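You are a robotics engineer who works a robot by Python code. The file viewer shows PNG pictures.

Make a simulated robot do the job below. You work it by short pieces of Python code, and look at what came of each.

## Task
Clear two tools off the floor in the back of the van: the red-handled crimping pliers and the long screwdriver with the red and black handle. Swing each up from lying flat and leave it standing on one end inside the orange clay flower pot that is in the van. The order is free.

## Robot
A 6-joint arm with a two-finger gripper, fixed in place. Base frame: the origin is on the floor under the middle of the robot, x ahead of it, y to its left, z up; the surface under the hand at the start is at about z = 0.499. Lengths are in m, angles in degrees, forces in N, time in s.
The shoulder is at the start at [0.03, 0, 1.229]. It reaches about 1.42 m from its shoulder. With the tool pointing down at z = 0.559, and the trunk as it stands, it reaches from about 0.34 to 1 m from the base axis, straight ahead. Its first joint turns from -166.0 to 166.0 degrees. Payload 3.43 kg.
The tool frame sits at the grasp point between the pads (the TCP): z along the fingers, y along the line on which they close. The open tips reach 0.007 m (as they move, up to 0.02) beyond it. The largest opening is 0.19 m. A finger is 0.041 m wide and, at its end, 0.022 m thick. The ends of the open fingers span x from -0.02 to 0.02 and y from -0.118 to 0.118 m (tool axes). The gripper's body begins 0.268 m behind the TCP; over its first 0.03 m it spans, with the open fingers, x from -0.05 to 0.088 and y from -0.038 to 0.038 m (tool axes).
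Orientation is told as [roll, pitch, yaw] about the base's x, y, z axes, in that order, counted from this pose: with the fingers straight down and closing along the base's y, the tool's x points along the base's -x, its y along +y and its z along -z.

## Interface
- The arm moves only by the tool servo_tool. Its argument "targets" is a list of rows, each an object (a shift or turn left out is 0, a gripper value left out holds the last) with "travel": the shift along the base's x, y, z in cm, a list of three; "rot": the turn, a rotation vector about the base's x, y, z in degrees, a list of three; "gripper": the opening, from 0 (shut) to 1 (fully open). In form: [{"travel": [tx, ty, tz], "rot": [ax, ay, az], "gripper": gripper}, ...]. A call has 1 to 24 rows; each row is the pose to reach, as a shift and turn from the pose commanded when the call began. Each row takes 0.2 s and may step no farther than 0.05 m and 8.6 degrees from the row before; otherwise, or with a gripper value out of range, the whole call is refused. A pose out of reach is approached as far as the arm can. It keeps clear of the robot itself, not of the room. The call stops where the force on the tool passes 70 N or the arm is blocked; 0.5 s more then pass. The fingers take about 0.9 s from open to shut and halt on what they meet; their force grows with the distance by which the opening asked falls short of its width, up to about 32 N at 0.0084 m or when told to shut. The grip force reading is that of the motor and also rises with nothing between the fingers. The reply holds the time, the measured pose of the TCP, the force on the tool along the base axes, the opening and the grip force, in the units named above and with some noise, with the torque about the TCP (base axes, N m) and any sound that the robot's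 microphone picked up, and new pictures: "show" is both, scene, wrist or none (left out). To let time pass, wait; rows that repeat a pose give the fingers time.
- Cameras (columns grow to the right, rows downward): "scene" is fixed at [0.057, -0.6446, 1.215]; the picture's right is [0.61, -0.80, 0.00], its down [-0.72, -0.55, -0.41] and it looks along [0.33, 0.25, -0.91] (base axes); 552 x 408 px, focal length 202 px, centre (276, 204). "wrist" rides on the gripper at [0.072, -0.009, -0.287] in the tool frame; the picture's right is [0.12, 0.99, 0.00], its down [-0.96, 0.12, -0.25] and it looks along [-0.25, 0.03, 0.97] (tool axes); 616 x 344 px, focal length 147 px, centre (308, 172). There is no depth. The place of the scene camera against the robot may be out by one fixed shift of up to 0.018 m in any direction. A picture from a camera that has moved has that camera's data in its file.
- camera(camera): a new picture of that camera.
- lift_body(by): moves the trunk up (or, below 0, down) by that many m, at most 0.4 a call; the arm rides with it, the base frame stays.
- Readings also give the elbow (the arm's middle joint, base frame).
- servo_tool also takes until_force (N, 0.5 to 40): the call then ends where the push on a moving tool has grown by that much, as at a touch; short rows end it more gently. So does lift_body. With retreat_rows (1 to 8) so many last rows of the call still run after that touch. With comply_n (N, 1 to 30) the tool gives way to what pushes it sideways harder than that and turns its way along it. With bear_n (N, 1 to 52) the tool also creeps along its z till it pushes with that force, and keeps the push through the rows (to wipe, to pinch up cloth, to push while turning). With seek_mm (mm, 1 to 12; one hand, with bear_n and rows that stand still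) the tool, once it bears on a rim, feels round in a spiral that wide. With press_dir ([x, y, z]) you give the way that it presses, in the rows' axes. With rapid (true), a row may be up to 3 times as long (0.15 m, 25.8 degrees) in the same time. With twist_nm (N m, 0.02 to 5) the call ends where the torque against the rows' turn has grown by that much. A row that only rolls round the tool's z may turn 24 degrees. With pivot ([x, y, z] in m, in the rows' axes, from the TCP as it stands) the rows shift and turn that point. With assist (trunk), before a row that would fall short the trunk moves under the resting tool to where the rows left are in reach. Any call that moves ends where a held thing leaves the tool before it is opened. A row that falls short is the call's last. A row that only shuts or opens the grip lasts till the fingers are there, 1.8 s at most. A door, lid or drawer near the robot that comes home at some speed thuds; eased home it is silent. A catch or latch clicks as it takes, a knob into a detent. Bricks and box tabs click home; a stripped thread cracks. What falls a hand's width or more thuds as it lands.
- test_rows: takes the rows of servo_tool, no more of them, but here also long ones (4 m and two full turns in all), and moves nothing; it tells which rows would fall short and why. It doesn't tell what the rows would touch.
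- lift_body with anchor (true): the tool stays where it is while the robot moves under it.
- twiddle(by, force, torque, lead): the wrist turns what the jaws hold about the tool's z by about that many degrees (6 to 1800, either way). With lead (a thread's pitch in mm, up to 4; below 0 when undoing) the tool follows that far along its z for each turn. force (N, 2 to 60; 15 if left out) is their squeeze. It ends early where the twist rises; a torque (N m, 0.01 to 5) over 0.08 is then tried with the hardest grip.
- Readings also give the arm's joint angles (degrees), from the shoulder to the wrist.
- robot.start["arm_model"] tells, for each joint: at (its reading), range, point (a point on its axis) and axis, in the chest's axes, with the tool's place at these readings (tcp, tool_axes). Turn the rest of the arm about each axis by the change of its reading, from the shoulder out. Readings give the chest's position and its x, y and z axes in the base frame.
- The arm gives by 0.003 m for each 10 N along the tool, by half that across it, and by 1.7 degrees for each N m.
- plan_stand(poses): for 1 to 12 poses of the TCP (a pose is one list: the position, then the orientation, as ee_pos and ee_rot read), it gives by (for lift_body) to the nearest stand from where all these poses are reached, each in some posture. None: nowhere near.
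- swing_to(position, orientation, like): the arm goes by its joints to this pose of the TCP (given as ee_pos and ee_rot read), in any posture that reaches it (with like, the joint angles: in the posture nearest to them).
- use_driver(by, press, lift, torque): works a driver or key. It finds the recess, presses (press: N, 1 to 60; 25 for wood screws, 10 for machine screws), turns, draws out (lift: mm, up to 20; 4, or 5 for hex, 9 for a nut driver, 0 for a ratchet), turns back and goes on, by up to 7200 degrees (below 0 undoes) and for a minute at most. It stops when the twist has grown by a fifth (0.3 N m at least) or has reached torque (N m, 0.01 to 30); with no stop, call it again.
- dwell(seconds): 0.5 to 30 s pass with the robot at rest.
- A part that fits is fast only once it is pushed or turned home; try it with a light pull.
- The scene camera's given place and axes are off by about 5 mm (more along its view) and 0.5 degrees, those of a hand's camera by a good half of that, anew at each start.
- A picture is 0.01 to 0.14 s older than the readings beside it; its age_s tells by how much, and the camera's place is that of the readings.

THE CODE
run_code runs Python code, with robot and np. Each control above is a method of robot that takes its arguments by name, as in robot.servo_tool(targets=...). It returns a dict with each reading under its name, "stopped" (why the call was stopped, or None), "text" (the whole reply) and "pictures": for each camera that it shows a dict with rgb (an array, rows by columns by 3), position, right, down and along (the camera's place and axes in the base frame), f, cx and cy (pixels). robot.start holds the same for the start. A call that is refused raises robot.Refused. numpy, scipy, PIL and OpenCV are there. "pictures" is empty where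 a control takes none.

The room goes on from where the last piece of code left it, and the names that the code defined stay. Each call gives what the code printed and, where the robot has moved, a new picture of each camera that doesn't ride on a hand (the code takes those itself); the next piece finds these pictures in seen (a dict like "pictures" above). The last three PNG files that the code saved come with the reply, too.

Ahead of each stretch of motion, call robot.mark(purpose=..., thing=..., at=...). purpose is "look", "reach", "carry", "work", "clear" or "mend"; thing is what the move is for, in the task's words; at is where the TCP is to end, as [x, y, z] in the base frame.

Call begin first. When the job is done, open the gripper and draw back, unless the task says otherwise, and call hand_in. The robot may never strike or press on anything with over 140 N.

Request:
begin()

```text
The code runs in /workdir/runs/start0.
time_s: 0.0
ee_pos: [0.7218, -0.4498, 0.775]
ee_rot: [-0.1, 0.1, 0.0]
contact_force: [-0.9, 0.5, -0.2]
moment: [-0.06, 0.01, 0.01]
gripper_width: 0.1899
finger_force: 0.1
joint angles: [33.1, 58.6, 0.0, 80.6, 0.0, 40.8, -33.1]
elbow: [0.455, -0.2782, 1.4893]
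trunk travel left (down, up): [-0.206, 0.234]
chest position: [0.0013, 0.0012, 1.2277]
chest axes: [[1.0, 0.0, -0.001], [0.0, 1.0, 0.0001], [0.001, -0.0001, 1.0]]
at 0 s; pictures: scene
```

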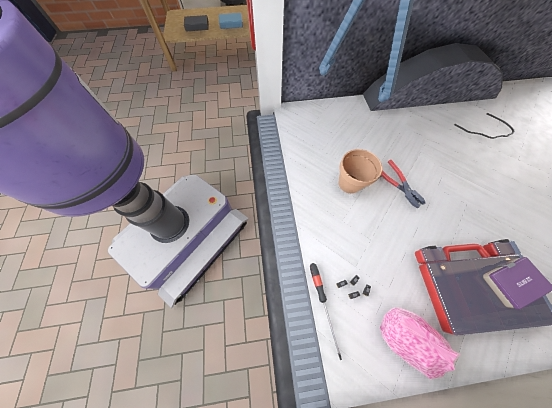

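```python
from PIL import Image
import json
print({k:v for k,v in robot.start.items() if k not in ('pictures','text')})
def save(p,name,s=3,box=None):
    im=Image.fromarray(np.asarray(p['rgb']).astype(np.uint8))
    if box: im=im.crop(box)
    im=im.resize((im.width*s,im.height*s),Image.BICUBIC); im.save(name)
S0=robot.camera(camera='scene')['pictures']['scene']
W0=robot.camera(camera='wrist')['pictures']['wrist']
for p in (S0,W0): print({k:v for k,v in p.items() if k!='rgb'})
save(S0,'s0.png',3); save(W0,'w0.png',3)
```

```text
{'stopped': None, 'time_s': 0.0, 'ee_pos': [0.7218, -0.4498, 0.775], 'ee_rot': [-0.1, 0.1, 0.0], 'contact_force': [-0.9, 0.5, -0.2], 'moment': [-0.06, 0.01, 0.01], 'gripper_width': 0.1899, 'finger_force': 0.1, 'joint angles': [33.1, 58.6, 0.0, 80.6, 0.0, 40.8, -33.1], 'elbow': [0.455, -0.2782, 1.4893], 'trunk travel left (down, up)': [-0.206, 0.234], 'chest position': [0.0013, 0.0012, 1.2277], 'chest axes': [[1.0, 0.0, -0.001], [0.0, 1.0, 0.0001], [0.001, -0.0001, 1.0]], 'arm_model': {'at': [33.1, 58.61, 0.0, 80.62, 0.0, 40.77, -33.11], 'range': [[-164.0, 164.0], [-84.0, 118.0], [0.0, 0.0], [2.0, 147.0], [-164.0, 164.0], [-115.0, 115.0], [-172.0, 172.0]], 'point': [[0.029, 0.0001, -0.1765], [0.0288, 0.0001, 0.0015], [0.151, -0.0796, 0.0907], [0.4558, -0.2784, 0.2605], [0.5597, -0.3461, 0.1857], [0.7198, -0.4504, -0.0355], [0.7199, -0.4504, -0.1055]], 'axis': [[0.001, -0.0001, -1.0], [0.5461, 0.8377, 0.0005], [0.0, 0.0, 0.0], [0.5461, 0.8377, 0.0005], [0.5478, -0.3567, -0.7568], [0.5461, 0.8377, 0.0004], [0.001, -0.0001, -1.0]], 'slides': [False, False, False, False, False, False, False], 'tcp': [0.7202, -0.4504, -0.4505], 'tool_axes': [[-1.0, -0.0002, -0.001], [-0.0002, 1.0, -0.0001], [0.001, -0.0001, -1.0]]}}
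{'position': array([ 0.057 , -0.6446,  1.215 ]), 'right': array([ 0.606 , -0.7954,  0.    ]), 'down': array([-0.7244, -0.5519, -0.413 ]), 'along': array([ 0.3285,  0.2503, -0.9107]), 'f': 202.1, 'cx': 276.0, 'cy': 204.0, 'age_s': 0.026}
{'position': array([ 0.6502, -0.4596,  1.0608]), 'right': array([-0.1208,  0.9927, -0.0015]), 'down': array([0.9619, 0.1174, 0.247 ]), 'along': array([ 0.2453,  0.0284, -0.969 ]), 'f': 146.9, 'cx': 308.0, 'cy': 172.0, 'age_s': 0.024}
at 0 s; pictures: s0.png, w0.png
```

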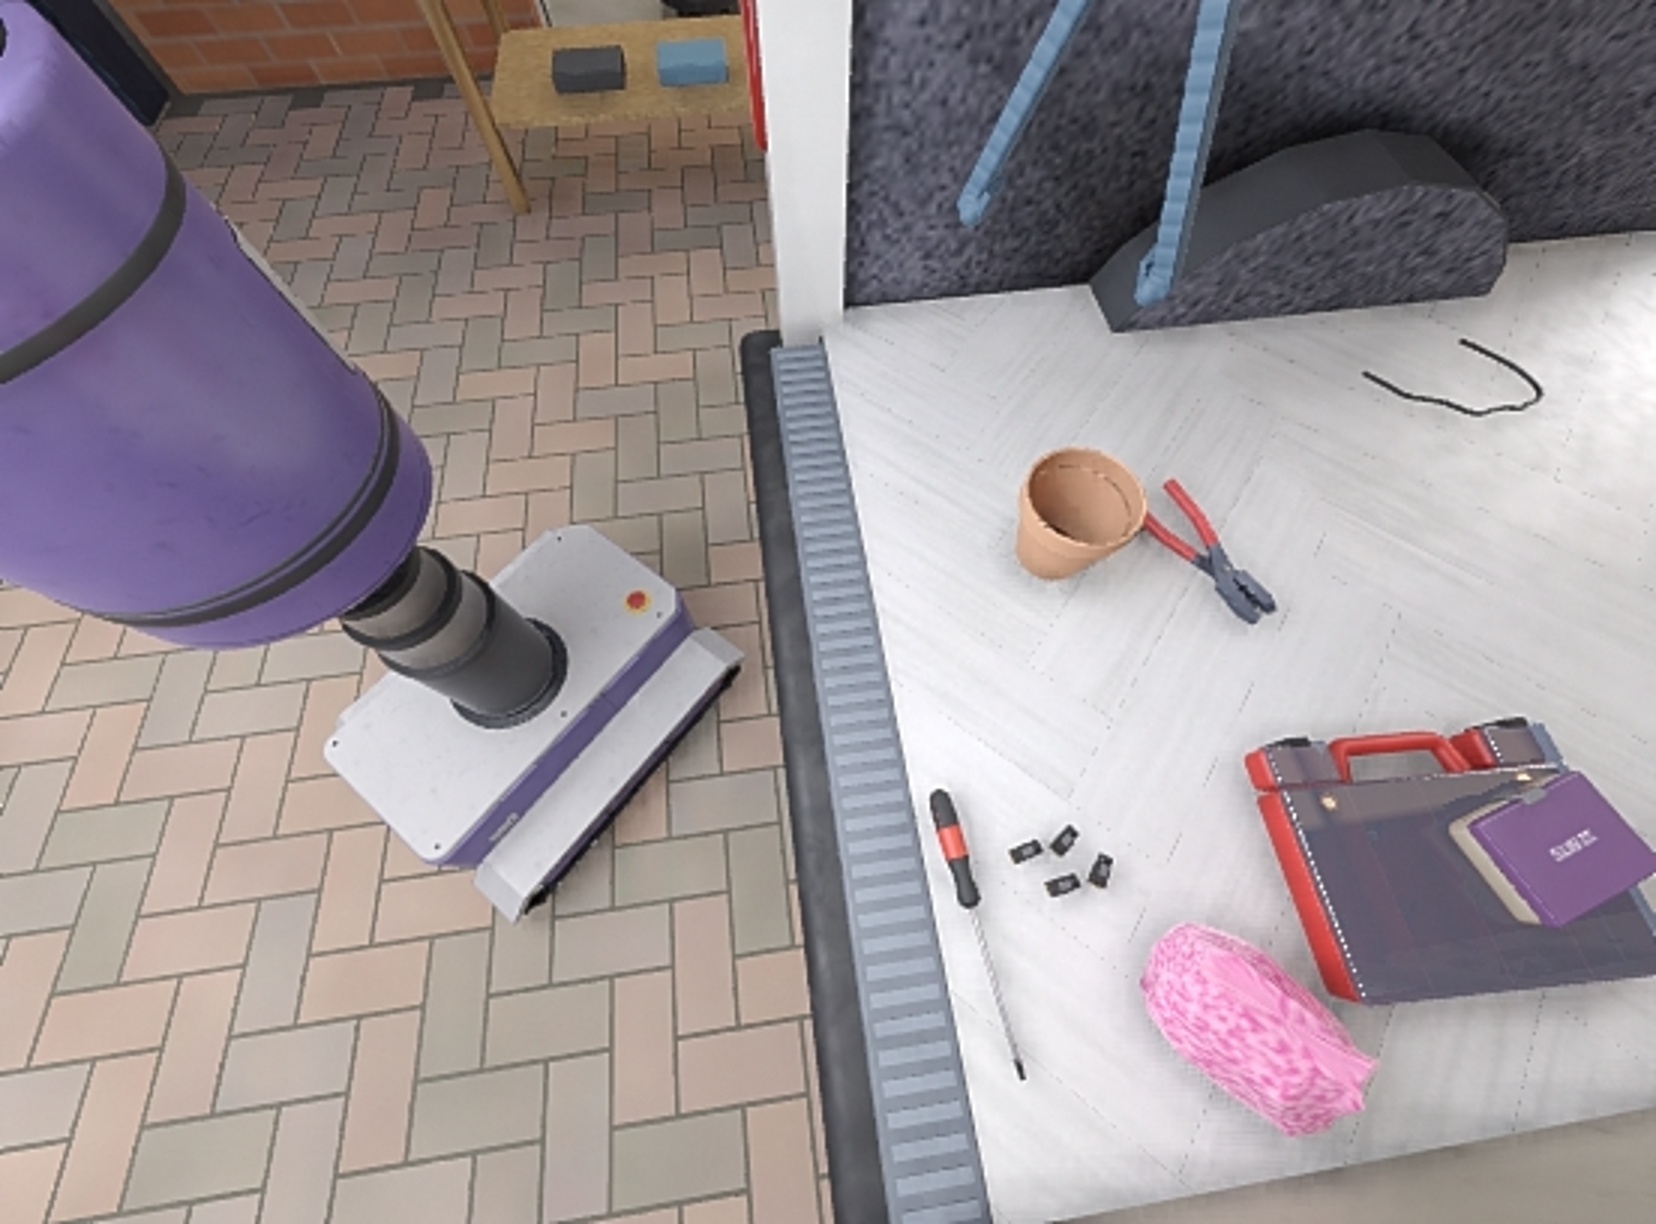

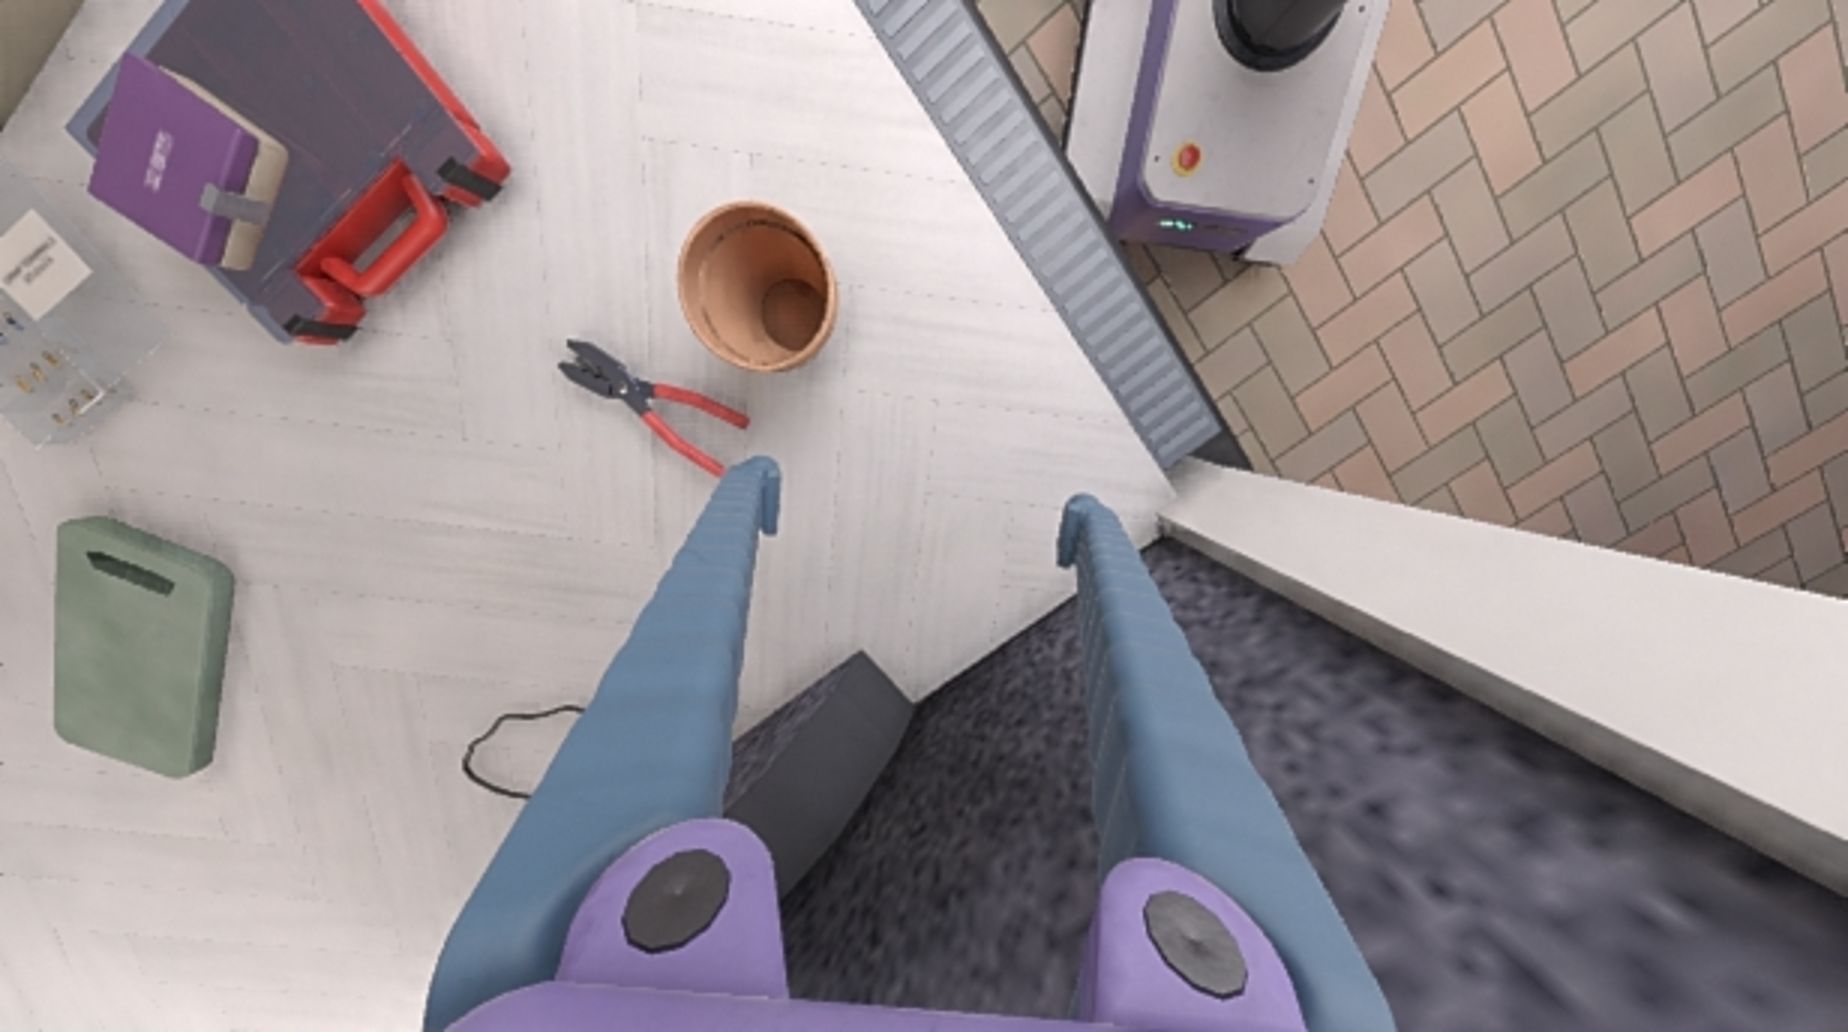

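```python
from PIL import ImageDraw
def avgpic(cam,n=6):
    ps=[robot.camera(camera=cam)['pictures'][cam] for _ in range(n)]
    p=dict(ps[-1]); p['rgb']=np.mean([q['rgb'].astype(float) for q in ps],0)
    for k in ('position','right','down','along'): p[k]=np.mean([q[k] for q in ps],0)
    return p
def crop(p,name,box,s=10,grid=10,pts=None):
    im=Image.fromarray(np.clip(np.asarray(p['rgb']),0,255).astype(np.uint8)).crop(box)
    im=im.resize((im.width*s,im.height*s),Image.BICUBIC)
    d=ImageDraw.Draw(im)
    for u in range((box[0]//grid+1)*grid,box[2],grid):
        x=(u-box[0])*s; d.line([(x,0),(x,8)],fill=(0,0,255)); d.text((x+2,8),str(u),fill=(0,0,255))
        for v in range((box[1]//grid+1)*grid,box[3],grid):
            y=(v-box[1])*s; d.ellipse([x-1,y-1,x+1,y+1],fill=(0,160,255))
    for v in range((box[1]//grid+1)*grid,box[3],grid):
        y=(v-box[1])*s; d.line([(0,y),(8,y)],fill=(0,0,255)); d.text((10,y-4),str(v),fill=(0,0,255))
    if pts is not None:
        for (u,v) in pts:
            x=(u-box[0])*s;y=(v-box[1])*s; d.ellipse([x-2,y-2,x+2,y+2],fill=(0,200,0))
    im.save(name)
def ray(p,u,v):
    d=p['along']+p['right']*(u-p['cx'])/p['f']+p['down']*(v-p['cy'])/p['f']
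    return np.array(p['position']),d/np.linalg.norm(d)
def onz(p,u,v,z):
    o,d=ray(p,u,v); return o+d*(z-o[2])/d[2]
def proj(p,X):
    X=np.asarray(X)-p['position']; z=X@p['along']
    return np.stack([p['cx']+p['f']*(X@p['right'])/z,p['cy']+p['f']*(X@p['down'])/z],-1)
def tri(*obs):
    A=np.zeros((3,3));b=np.zeros(3);rs=[]
    for p,u,v in obs:
        o,d=ray(p,u,v);M=np.eye(3)-np.outer(d,d);A+=M;b+=M@o;rs.append((M,o))
    X=np.linalg.solve(A,b); return X,[float(np.linalg.norm(M@(X-o))) for M,o in rs]
S0=avgpic('scene');W0=avgpic('wrist')
crop(S0,'a.png',(330,140,440,220),12)
crop(W0,'b.png',(175,55,295,170),10)
crop(S0,'c.png',(290,250,385,370),10)
```

```text
at 0 s; pictures: a.png, b.png, c.png
```

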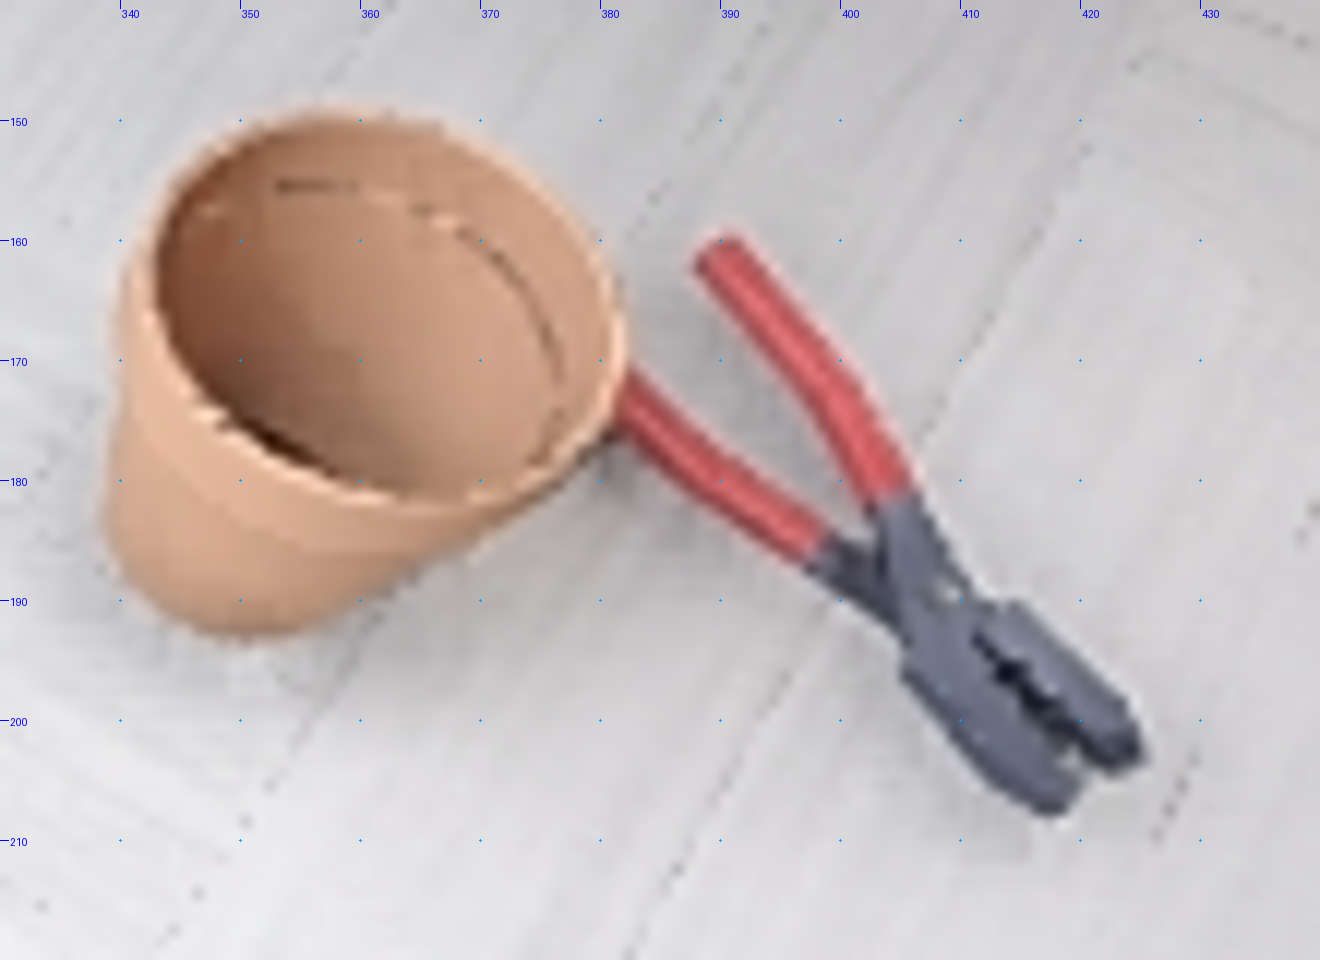

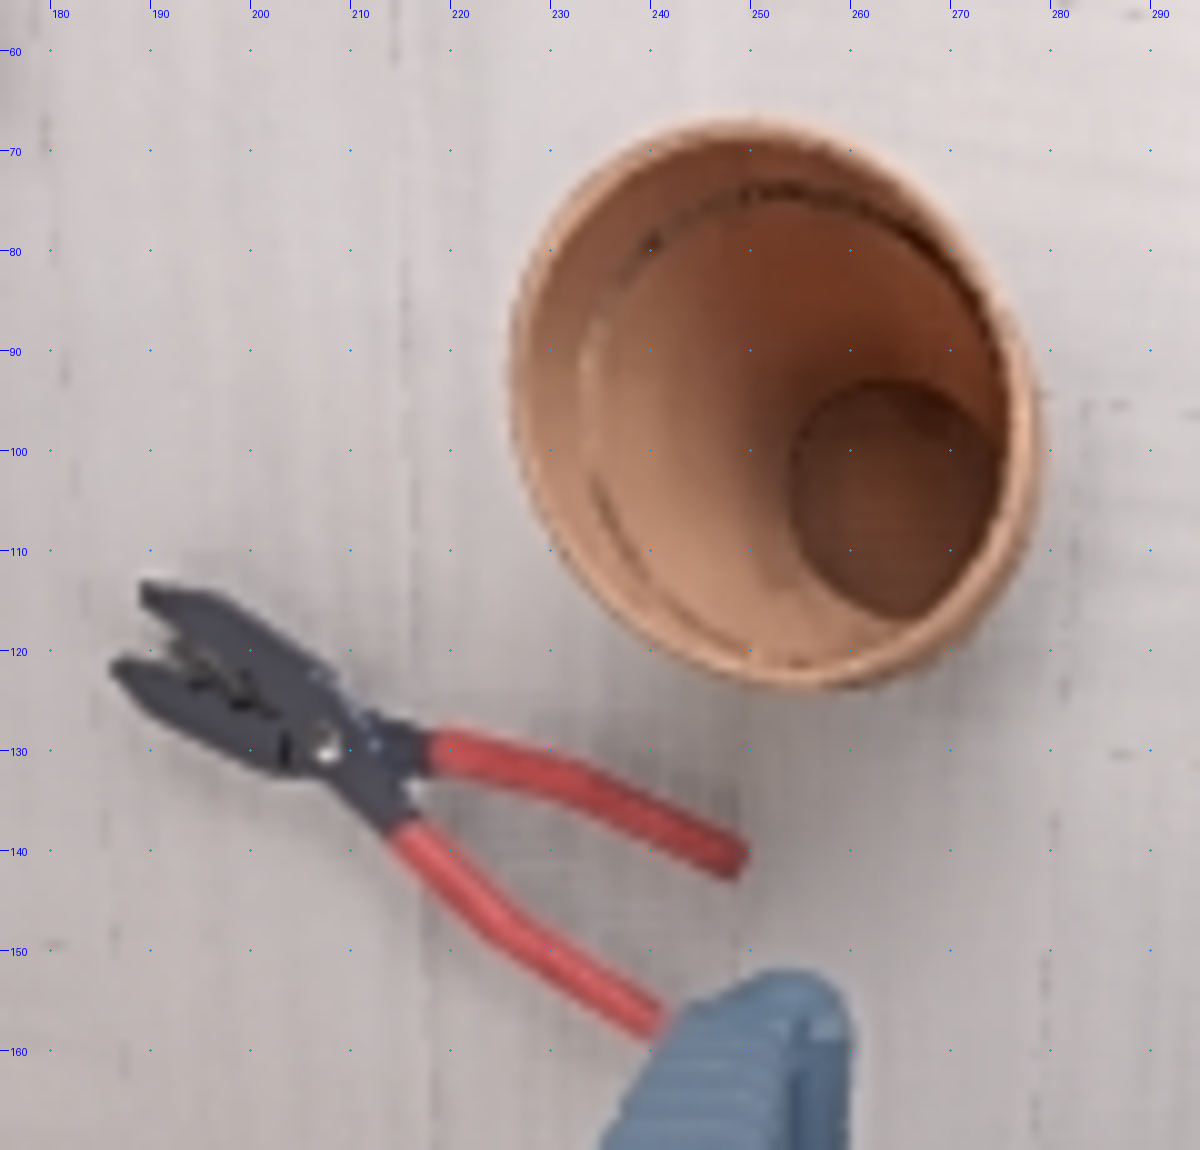

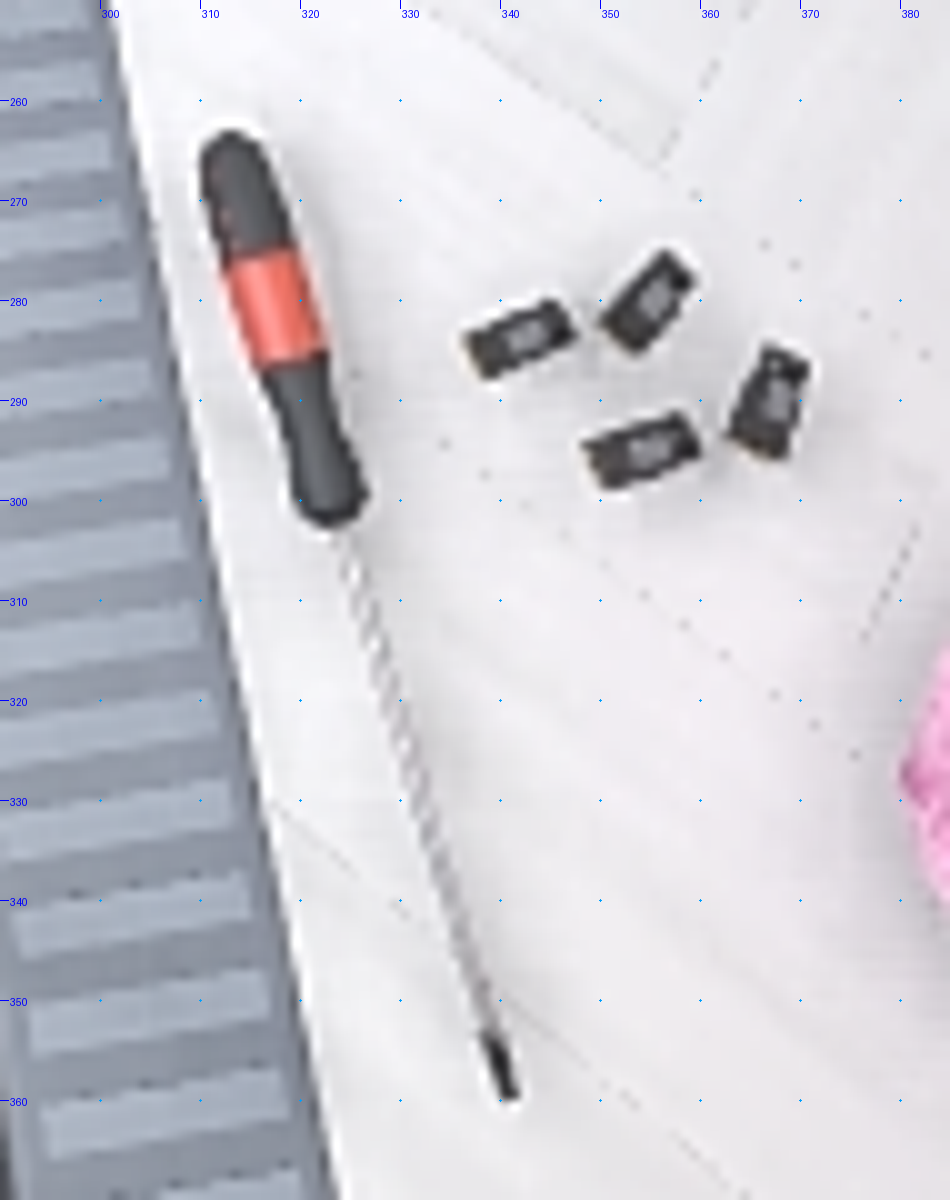

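```python
np.set_printoptions(precision=4,suppress=True)
from scipy.optimize import least_squares
pairs={'tipA':((418,207.3),(189.2,114.3)),'tipB':((424.5,203.2),(186.3,121.7)),'redA':((398.2,185.7),(218,130.2)),'redB':((404.3,181.2),(215.3,138)),'endB':((389.6,160.5),(241,157.7)),'hole':((409.2,189.3),(207.7,130))}
for k,(a,b) in pairs.items():
    print(k,tri((S0,*a),(W0,*b)),onz(S0,*a,.507),onz(W0,*b,.507))
print('endA',onz(W0,249.3,141.3,.507))
rimS=np.array([(357,149),(365,150),(372,153.3),(378,158.5),(381.6,164.5),(382.3,170),(380.3,175.5),(375,180.3),(367,182.6),(360,182),(352,178.8),(346,174),(342,168),(341,162),(343,156),(349,151)])
rimW=np.array([(249,66.6),(240,68.6),(232,74.5),(227,83),(225.5,92),(227,103),(231,112),(238,119.3),(247,123.2),(256,124.2),(266,121.8),(274,114.5),(278.6,104),(278.8,95),(275.5,84),(268,74),(259,68.3)])
def fitc(P):
    r=least_squares(lambda c:np.linalg.norm(P[:,:2]-c[:2],axis=1)-c[2],[*P[:,:2].mean(0),.05]);return r.x,np.std(r.fun)
for z in (.60,.61,.62,.63,.64,.65):
    print(z,fitc(np.array([onz(S0,*q,z) for q in rimS])),fitc(np.array([onz(W0,*q,z) for q in rimW])))
botW=[(254,103),(256,96.5),(263,92.8),(270,94.5),(255.5,110),(260,115),(265,117)]
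print('bot',fitc(np.array([onz(W0,*q,.507) for q in botW])))
botS=[(338.5,184),(340,188.5),(345,192.3),(351,193.6),(357,192.3)]
print('botS',fitc(np.array([onz(S0,*q,.499) for q in botS])))
for n,q,z in [('butt',(312.6,263),.512),('red0',(315.8,275.3),.515),('red1',(319.3,286),.515),('hend',(323.6,302.6),.511),('tip',(341,360),.503),('sill0',(301,250),.5),('sill1',(323.5,370),.5),('c1',(336.5,283.5),.503),('c1b',(339,288),.503),('c2',(348.5,294.5),.503),('pink',(380,327),.53),('case',(416,252),.57),('case2',(446,333),.5),('pillar',(280,108),.5),('wallr',(350,407),.5),('wallr2',(551,369),.5)]:
    print(n,onz(S0,*q,z))
```

```text
tipA (array([ 0.6323, -0.8902,  0.5033]), [0.0008360549031893022, 0.0008360549031890013]) [ 0.63   -0.8897  0.507 ] [ 0.6321 -0.8864  0.507 ]
tipB (array([ 0.6595, -0.9008,  0.5075]), [0.0022428219265662928, 0.00224282192656603]) [ 0.6619 -0.9031  0.507 ] [ 0.6586 -0.8986  0.507 ]
redA (array([ 0.6753, -0.7904,  0.5036]), [0.001579117201061153, 0.0015791172010610878]) [ 0.6736 -0.7911  0.507 ] [ 0.6745 -0.7866  0.507 ]
redB (array([ 0.7046, -0.7994,  0.5085]), [0.0027699456000204754, 0.0027699456000207473]) [ 0.7083 -0.8022  0.507 ] [ 0.7036 -0.7973  0.507 ]
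endB (array([ 0.7682, -0.7086,  0.5034]), [0.0041099572256380335, 0.004109957225638125]) [ 0.7678 -0.7118  0.507 ] [ 0.7656 -0.7028  0.507 ]
hole (array([ 0.68  , -0.8282,  0.5079]), [0.004508307732503675, 0.004508307732503974]) [ 0.6846 -0.8326  0.507 ] [ 0.6783 -0.8238  0.507 ]
endA [ 0.7004 -0.6729  0.507 ]
0.6 (array([ 0.5928, -0.6298,  0.0738]), np.float64(0.0006086277860733238)) (array([ 0.5658, -0.6316,  0.0762]), np.float64(0.000674160420886728))
0.61 (array([ 0.5841, -0.63  ,  0.0726]), np.float64(0.0005987313993079025)) (array([ 0.5676, -0.6279,  0.0745]), np.float64(0.0006595302034195841))
0.62 (array([ 0.5753, -0.6303,  0.0714]), np.float64(0.0005888350125424975)) (array([ 0.5695, -0.6242,  0.0729]), np.float64(0.0006448999859524114))
0.63 (array([ 0.5666, -0.6305,  0.0702]), np.float64(0.000578938625777069)) (array([ 0.5713, -0.6204,  0.0712]), np.float64(0.0006302697684852328))
0.64 (array([ 0.5579, -0.6308,  0.069 ]), np.float64(0.0005690422390116464)) (array([ 0.5731, -0.6167,  0.0695]), np.float64(0.0006156395510180911))
0.65 (array([ 0.5492, -0.631 ,  0.0678]), np.float64(0.0005591458522462199)) (array([ 0.575 , -0.613 ,  0.0679]), np.float64(0.000601009333550929))
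bot (array([ 0.5692, -0.6211,  0.0389]), np.float64(0.0005290430459903406))
botS (array([ 0.568 , -0.6312,  0.0452]), np.float64(0.0007217853228747924))
butt [ 0.2116 -0.682   0.512 ]
red0 [ 0.1844 -0.7116  0.515 ]
red1 [ 0.1637 -0.7381  0.515 ]
hend [ 0.1316 -0.7752  0.511 ]
tip [ 0.0363 -0.8945  0.503 ]
sill0 [ 0.2268 -0.6259  0.5   ]
sill1 [-0.014  -0.8677  0.5   ]
c1 [ 0.2062 -0.7805  0.503 ]
c1b [ 0.1993 -0.794   0.503 ]
c2 [ 0.2009 -0.828   0.503 ]
pink [ 0.1746 -0.9363  0.53  ]
case [ 0.4254 -0.9207  0.57  ]
case2 [ 0.2859 -1.1141  0.5   ]
pillar [ 0.7421 -0.1475  0.5   ]
wallr [-0.0386 -0.9657  0.5   ]
wallr2 [ 0.3788 -1.3795  0.5   ]
at 0 s; pictures: none, as the robot has not moved
```

```python
import cv2
def rect(p,name,c,ax,z,L=.30,Wd=.16,res=.00025,step=.02):
    ax=np.array([ax[0],ax[1],0.]);ax/=np.linalg.norm(ax);ay=np.cross([0,0,1],ax)
    s=np.arange(-L/2,L/2,res);t=np.arange(Wd/2,-Wd/2,-res)
    X=np.array([c[0],c[1],z])+s[None,:,None]*ax+t[:,None,None]*ay
    uv=proj(p,X).astype(np.float32)-.5
    im=cv2.remap(np.clip(p['rgb'],0,255).astype(np.uint8),uv[...,0],uv[...,1],cv2.INTER_CUBIC)
    im=Image.fromarray(im);d=ImageDraw.Draw(im)
    for a in np.arange(-np.floor(L/2/step)*step,L/2,step):
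        x=(a+L/2)/res;d.text((x+2,2),'%d'%round(a*1000),fill=(0,0,255))
        for b in np.arange(-np.floor(Wd/2/step)*step,Wd/2,step):
            y=(Wd/2-b)/res;d.ellipse([x-1.5,y-1.5,x+1.5,y+1.5],fill=(0,160,255));d.text((2,y-5),'%d'%round(b*1000),fill=(0,0,255))
    if name: im.save(name)
    return im
rect(W0,'a.png',(.689,-.790),(-.395,-.919),.507)
crop(S0,'b.png',(305,0,425,115),9,pts=proj(S0,np.array([[.7218,-.4498+.095,.775],[.7218,-.4498-.095,.775]])))
crop(W0,'c.png',(215,135,400,225),8,pts=proj(W0,np.array([[.7218+dx,-.4498+dy,.775] for dx in(-.02,0,.02) for dy in (-.095,.095)])))
```

```text
at 0 s; pictures: a.png, b.png, c.png
```

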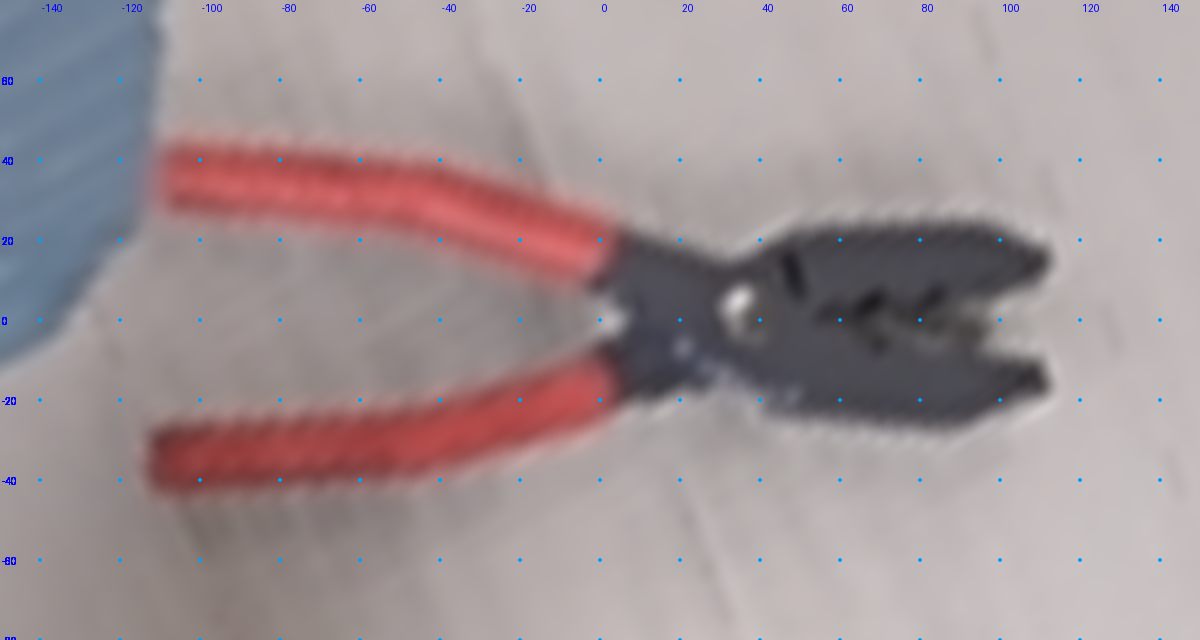

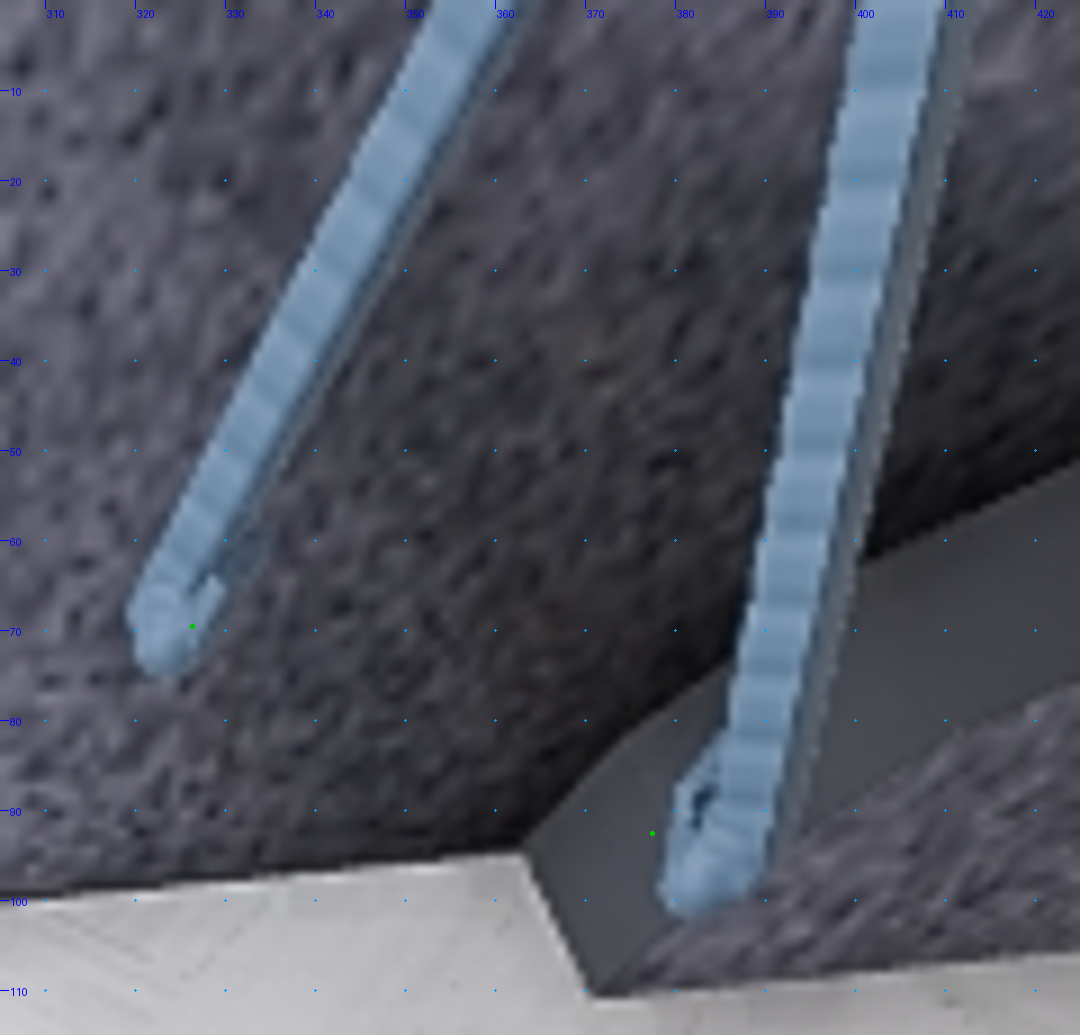

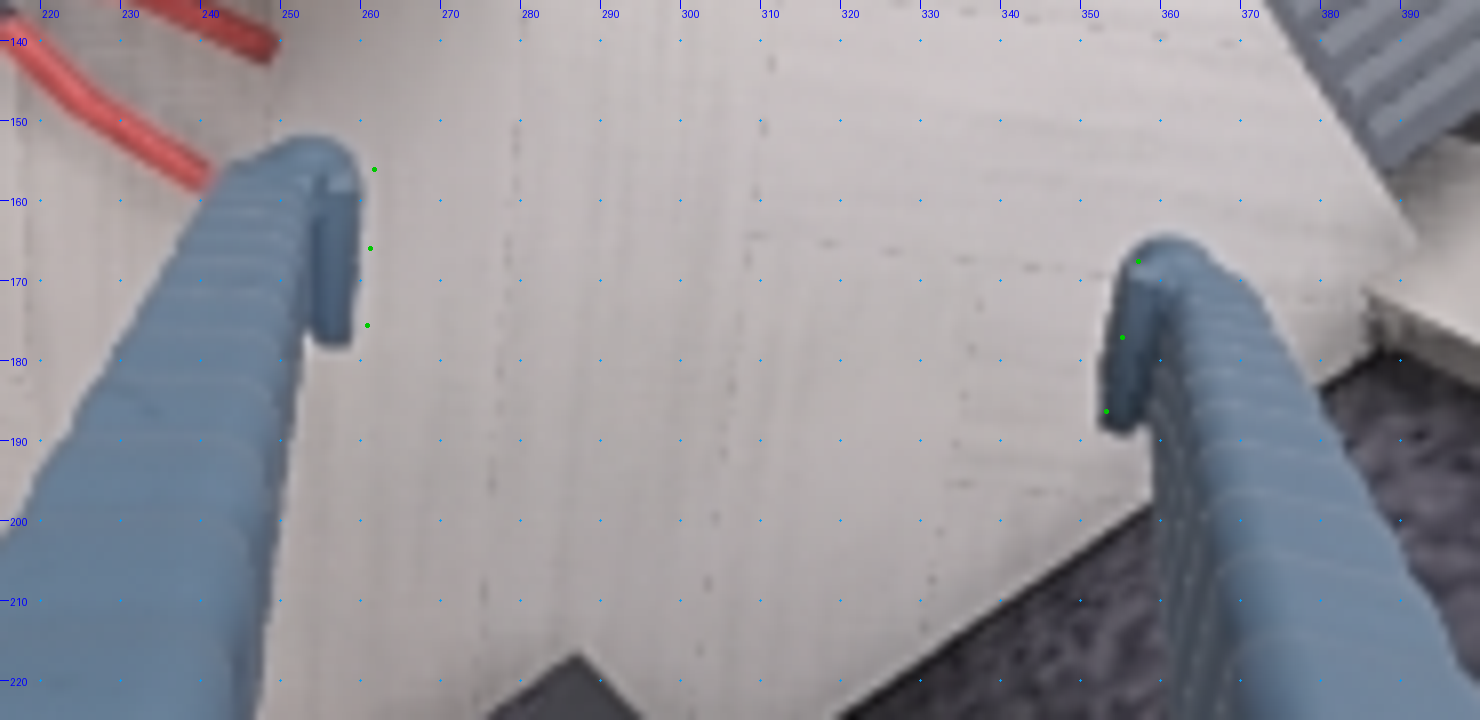

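```python
from scipy.spatial.transform import Rotation as Rot, Slerp
AM=robot.start['arm_model']
R0=np.diag([-1.,1,-1])
def Rof(r): return Rot.from_euler('xyz',r,degrees=True).as_matrix()@R0
def eul(R): return Rot.from_matrix(R@R0.T).as_euler('xyz',degrees=True)
def rv(ax,deg): ax=np.array(ax,float); return Rot.from_rotvec(ax/np.linalg.norm(ax)*np.radians(deg)).as_matrix()
CH0=np.array(robot.start['chest position']);CA=np.array(robot.start['chest axes']).T
def fk(q,dz=0):
    R=np.eye(3);t=np.zeros(3);pts=[]
    for i in range(7):
        p=np.array(AM['point'][i]);pts.append(R@p+t)
        if i==2: continue
        Ri=rv(AM['axis'][i],q[i]-AM['at'][i]); t=R@(p-Ri@p)+t; R=R@Ri
    ch=CH0+[0,0,dz]
    return CA@(R@AM['tcp']+t)+ch,CA@R@np.array(AM['tool_axes']).T,np.array(pts)@CA.T+ch
idx=[0,1,3,4,5,6]
def ik(p,R,q0,dz=0):
    lo=np.array(AM['range'])[idx,0];hi=np.array(AM['range'])[idx,1]
    def f(x):
        q=np.zeros(7);q[idx]=x;pp,RR,_=fk(q,dz)
        return np.r_[pp-p,.3*Rot.from_matrix(RR@R.T).as_rotvec()]
    r=least_squares(f,np.clip(np.array(q0,float)[idx],lo+.01,hi-.01),bounds=(lo,hi),xtol=1e-9,gtol=1e-12)
    q=np.zeros(7);q[idx]=r.x;return q,np.linalg.norm(r.fun)
def frame(z,x):
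    z=np.array(z,float);z/=np.linalg.norm(z);x=np.array(x,float);x=x-z*(x@z);x/=np.linalg.norm(x);return np.c_[x,np.cross(z,x),z]
up=np.array([0,0,1.]);sd=lambda a:np.sin(np.radians(a));cd=lambda a:np.cos(np.radians(a))
hz=lambda az:np.array([cd(az),sd(az),0])
def track(poses,q,dz,n=6,verbose=True):
    for (p0,Ra),(p1,Rb) in zip(poses[:-1],poses[1:]):
        sl=Slerp([0,1],Rot.from_matrix([Ra,Rb]));mx=0;mp=999
        for s in np.linspace(0,1,n+1)[1:]:
            q,e=ik(p0+(p1-p0)*s,sl(s).as_matrix(),q,dz);mx=max(mx,e);mp=min(mp,abs(q[5]))
        pts=fk(q,dz)[2]
        if verbose: print('   ',np.round(q),'err %.4f minpitch %.0f'%(mx,mp),'elbow',pts[3].round(2),'wrist',pts[5].round(2))
    return q
aP=np.array([-.395,-.919,0]);aP/=np.linalg.norm(aP);cP=np.array([.689,-.790,0]);POT=np.array([.570,-.622,0])
p0=np.array(robot.start['ee_pos']);q0=robot.start['joint angles']
for t in (10,15):
  for sg in (1,-1):
    Rg=frame(-up*cd(t)+aP*sd(t),sg*aP);g=cP-.05*aP+up*.523
    print('tilt',t,'sign',sg,eul(Rg))
    q=track([(p0,R0),(g+up*.22,Rg)],q0,0)
    q=track([(g+up*.05,Rg),(g,Rg)],q,-.17)
    for az in (0,30):
        d=hz(az);Rp=frame(-up*cd(80-t)+d*sd(80-t),-sg*up);Rq=frame(-up*cd(70-t)+d*sd(70-t),-sg*up)
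        print('  az',az);track([(g,Rg),(POT+up*.82+d*.02,Rp),(POT+up*.67+d*.06,Rq)],q,-.17)
```

```text
tilt 10 sign 1 [ 0.     10.     66.7412]
    [  44.   80.    0.   34.  -11.   63. -106.] err 0.0000 minpitch 45 elbow [ 0.44 -0.39  1.28] wrist [ 0.74 -0.68  1.15]
    [  44.   84.    0.   31.  -11.   62. -106.] err 0.0000 minpitch 62 elbow [ 0.44 -0.39  1.07] wrist [ 0.74 -0.68  0.93]
  az 0
    [  75.   53.    0.  111.   99.   67. -163.] err 0.0000 minpitch 44 elbow [ 0.16 -0.47  1.36] wrist [ 0.2  -0.62  0.96]
    [  69.   62.    0.  104.  103.   56. -165.] err 0.0000 minpitch 56 elbow [ 0.22 -0.49  1.29] wrist [ 0.27 -0.62  0.88]
  az 30
    [  75.   64.    0.   77.   66.   83. -142.] err 0.0000 minpitch 59 elbow [ 0.17 -0.51  1.27] wrist [ 0.25 -0.81  0.96]
    [  70.   70.    0.   77.   65.   70. -145.] err 0.0000 minpitch 70 elbow [ 0.22 -0.52  1.21] wrist [ 0.31 -0.77  0.88]
tilt 10 sign -1 [   0.      -10.     -113.2588]
    [ 44.  80.   0.  34. -11.  63.  74.] err 0.0000 minpitch 41 elbow [ 0.44 -0.39  1.28] wrist [ 0.74 -0.68  1.15]
    [ 44.  84.   0.  31. -11.  62.  74.] err 0.0000 minpitch 62 elbow [ 0.44 -0.39  1.07] wrist [ 0.74 -0.68  0.93]
  az 0
    [ 75.  53.   0. 111.  99.  67.  17.] err 0.0000 minpitch 44 elbow [ 0.16 -0.47  1.36] wrist [ 0.2  -0.62  0.96]
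    [ 69.  62.   0. 104. 103.  56.  15.] err 0.0000 minpitch 56 elbow [ 0.22 -0.49  1.29] wrist [ 0.27 -0.62  0.88]
  az 30
    [75. 64.  0. 77. 66. 83. 38.] err 0.0000 minpitch 59 elbow [ 0.17 -0.51  1.27] wrist [ 0.25 -0.81  0.96]
    [70. 70.  0. 77. 65. 70. 35.] err 0.0000 minpitch 70 elbow [ 0.22 -0.52  1.21] wrist [ 0.31 -0.77  0.88]
tilt 15 sign 1 [ 0.     15.     66.7412]
    [  42.   78.    0.   40.  -17.   59. -100.] err 0.0000 minpitch 45 elbow [ 0.45 -0.38  1.3 ] wrist [ 0.75 -0.65  1.14]
    [  42.   82.    0.   37.  -17.   57. -100.] err 0.0000 minpitch 57 elbow [ 0.46 -0.38  1.09] wrist [ 0.75 -0.65  0.92]
  az 0
    [  74.   50.    0.  111.   97.   61. -159.] err 0.0000 minpitch 40 elbow [ 0.16 -0.45  1.39] wrist [ 0.21 -0.62  1.  ]
    [  67.   60.    0.  105.  101.   50. -161.] err 0.0000 minpitch 50 elbow [ 0.23 -0.47  1.31] wrist [ 0.29 -0.62  0.91]
  az 30
    [  74.   61.    0.   78.   63.   80. -140.] err 0.0000 minpitch 54 elbow [ 0.17 -0.5   1.29] wrist [ 0.26 -0.8   1.  ]
    [  69.   67.    0.   79.   62.   66. -143.] err 0.0000 minpitch 66 elbow [ 0.23 -0.5   1.24] wrist [ 0.33 -0.76  0.91]
tilt 15 sign -1 [   0.      -15.     -113.2588]
    [ 42.  78.   0.  40. -17.  59.  80.] err 0.0000 minpitch 38 elbow [ 0.45 -0.38  1.3 ] wrist [ 0.75 -0.65  1.14]
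    [ 42.  82.   0.  37. -17.  57.  80.] err 0.0000 minpitch 57 elbow [ 0.46 -0.38  1.09] wrist [ 0.75 -0.65  0.92]
  az 0
    [ 74.  50.   0. 111.  97.  61.  21.] err 0.0000 minpitch 40 elbow [ 0.16 -0.45  1.39] wrist [ 0.21 -0.62  1.  ]
    [ 67.  60.   0. 105. 101.  50.  19.] err 0.0000 minpitch 50 elbow [ 0.23 -0.47  1.31] wrist [ 0.29 -0.62  0.91]
  az 30
    [74. 61.  0. 78. 63. 80. 40.] err 0.0000 minpitch 54 elbow [ 0.17 -0.5   1.29] wrist [ 0.26 -0.8   1.  ]
    [69. 67.  0. 79. 62. 66. 37.] err 0.0000 minpitch 66 elbow [ 0.23 -0.5   1.24] wrist [ 0.33 -0.76  0.91]
at 0 s; pictures: none, as the robot has not moved
```

```python
bS=np.array([.2116,-.682,0]);aS=np.array([.636,.771,0]);aS/=np.linalg.norm(aS)
d=hz(30);Rq=frame(-up*cd(60)+d*sd(60),-up);qq=[70,70,0,77,65,70,-145]
for dz in (-.15,):
 for t in (0,10):
  for sg in (-1,1):
    Rg=frame(-up*cd(t)+aS*sd(t),sg*aS);g=bS-.165*aS+up*.523
    print('tilt',t,'sign',sg,eul(Rg))
    q=track([(POT+up*.76-d*.08,Rq),(g+up*.1,Rg),(g,Rg)],qq,dz)
    for az in (-120,-95,-70):
        d=hz(az);Rp=frame(-up*cd(75-t)+d*sd(75-t),-sg*up);Rq2=frame(-up*cd(68-t)+d*sd(68-t),-sg*up)
        print('  az',az);track([(g,Rg),(POT+up*.82+d*.04,Rp),(POT+up*.67+d*.07,Rq2)],q,dz,n=10)
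    d=hz(30)
# where is the beige thing on the right: floor or wall?
for q in [(0,43),(26,0)]: print(onz(W0,*q,.499))
crop(W0,'a.png',(0,0,120,160),6,20);crop(S0,'b.png',(320,310,552,408),6,20)
```

```text
tilt 0 sign -1 [ 0.      0.     50.4807]
    [  85.   58.    0.   83.    0.   39. -135.] err 0.0000 minpitch 39 elbow [ 0.08 -0.5   1.34] wrist [ 0.11 -0.81  1.04]
    [  85.   66.    0.   80.   -0.   34. -135.] err 0.0000 minpitch 34 elbow [ 0.08 -0.53  1.27] wrist [ 0.11 -0.81  0.94]
  az -120
    [ 23.  65.   0.  86. -77.  80. -30.] err 0.0000 minpitch 20 elbow [ 0.52 -0.21  1.28] wrist [ 0.75 -0.31  0.93]
    [ 27.  74.   0.  82. -77.  71. -26.] err 0.0000 minpitch 71 elbow [ 0.53 -0.25  1.2 ] wrist [ 0.73 -0.35  0.83]
  az -95
    [  25.   58.    0.  112. -107.   72.  -10.] err 0.0000 minpitch 14 elbow [ 0.49 -0.21  1.34] wrist [ 0.6  -0.26  0.93]
    [  29.   69.    0.  104. -111.   65.   -7.] err 0.0000 minpitch 65 elbow [ 0.51 -0.26  1.25] wrist [ 0.6  -0.31  0.83]
  az -70
    [  34.   56.    0.  129. -145.   79.    3.] err 0.0000 minpitch 8 elbow [ 0.44 -0.28  1.36] wrist [ 0.45 -0.28  0.93]
    [  37.   67.    0.  119. -148.   73.    3.] err 0.0000 minpitch 73 elbow [ 0.46 -0.33  1.26] wrist [ 0.46 -0.33  0.83]
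tilt 0 sign 1 [   0.        0.     -129.5193]
    [85. 58.  0. 83. -0. 39. 45.] err 0.0000 minpitch 23 elbow [ 0.08 -0.5   1.34] wrist [ 0.11 -0.81  1.04]
    [85. 66.  0. 80. -0. 34. 45.] err 0.0000 minpitch 34 elbow [ 0.08 -0.53  1.27] wrist [ 0.11 -0.81  0.94]
  az -120
    [ 23.  65.   0.  86. -77.  80. 150.] err 0.0000 minpitch 20 elbow [ 0.52 -0.21  1.28] wrist [ 0.75 -0.31  0.93]
    [ 27.  74.   0.  82. -77.  71. 154.] err 0.0000 minpitch 71 elbow [ 0.53 -0.25  1.2 ] wrist [ 0.73 -0.35  0.83]
  az -95
    [  25.   58.    0.  112. -107.   72.  170.] err 0.0033 minpitch 14 elbow [ 0.49 -0.21  1.34] wrist [ 0.6  -0.26  0.93]
    [  29.   68.    0.  104. -110.   65.  172.] err 0.0017 minpitch 65 elbow [ 0.51 -0.26  1.25] wrist [ 0.6  -0.31  0.83]
  az -70
    [  32.   53.    0.  125. -137.   70.  172.] err 0.0493 minpitch 8 elbow [ 0.44 -0.26  1.39] wrist [ 0.49 -0.29  0.96]
    [  35.   65.    0.  115. -139.   65.  172.] err 0.0447 minpitch 65 elbow [ 0.47 -0.3   1.28] wrist [ 0.51 -0.33  0.85]
tilt 10 sign -1 [ -0.     -10.      50.4807]
    [  88.   63.    0.   71.    8.   54. -144.] err 0.0000 minpitch 54 elbow [ 0.05 -0.53  1.3 ] wrist [ 0.06 -0.86  1.03]
    [  88.   70.    0.   69.    9.   49. -145.] err 0.0000 minpitch 49 elbow [ 0.05 -0.55  1.23] wrist [ 0.06 -0.86  0.93]
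  az -120
    [ 25.  59.   0.  88. -72.  72. -34.] err 0.0000 minpitch 22 elbow [ 0.49 -0.22  1.33] wrist [ 0.74 -0.33  1.  ]
    [ 29.  68.   0.  85. -73.  62. -31.] err 0.0000 minpitch 62 elbow [ 0.51 -0.26  1.25] wrist [ 0.71 -0.38  0.89]
  az -95
    [  27.   52.    0.  112. -104.   60.  -17.] err 0.0000 minpitch 13 elbow [ 0.45 -0.21  1.4 ] wrist [ 0.6  -0.29  1.  ]
    [  31.   63.    0.  105. -109.   53.  -13.] err 0.0000 minpitch 53 elbow [ 0.48 -0.27  1.3 ] wrist [ 0.59 -0.34  0.89]
  az -70
    [  36.   49.    0.  128. -145.   63.   -2.] err 0.0000 minpitch 5 elbow [ 0.4  -0.27  1.42] wrist [ 0.46 -0.31  1.  ]
    [  39.   61.    0.  118. -149.   57.   -1.] err 0.0000 minpitch 57 elbow [ 0.43 -0.32  1.32] wrist [ 0.47 -0.36  0.89]
tilt 10 sign 1 [   0.       10.     -129.5193]
    [88. 63.  0. 71.  8. 54. 36.] err 0.0000 minpitch 36 elbow [ 0.05 -0.53  1.3 ] wrist [ 0.06 -0.86  1.03]
    [88. 70.  0. 69.  9. 49. 35.] err 0.0000 minpitch 49 elbow [ 0.05 -0.55  1.23] wrist [ 0.06 -0.86  0.93]
  az -120
    [ 25.  59.   0.  88. -72.  72. 146.] err 0.0000 minpitch 22 elbow [ 0.49 -0.22  1.33] wrist [ 0.74 -0.33  1.  ]
    [ 29.  68.   0.  85. -73.  62. 149.] err 0.0000 minpitch 62 elbow [ 0.51 -0.26  1.25] wrist [ 0.71 -0.38  0.89]
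  az -95
    [  27.   52.    0.  112. -104.   60.  163.] err 0.0000 minpitch 13 elbow [ 0.45 -0.21  1.4 ] wrist [ 0.6  -0.29  1.  ]
    [  31.   63.    0.  105. -109.   53.  167.] err 0.0000 minpitch 53 elbow [ 0.48 -0.27  1.3 ] wrist [ 0.59 -0.34  0.89]
  az -70
    [  35.   47.    0.  126. -140.   58.  172.] err 0.0267 minpitch 5 elbow [ 0.4  -0.25  1.43] wrist [ 0.48 -0.31  1.01]
    [  37.   60.    0.  116. -142.   53.  172.] err 0.0238 minpitch 53 elbow [ 0.44 -0.31  1.33] wrist [ 0.5  -0.36  0.9 ]
[ 0.4858 -1.4837  0.499 ]
[ 0.3597 -1.3613  0.499 ]
at 0 s; pictures: a.png, b.png
```

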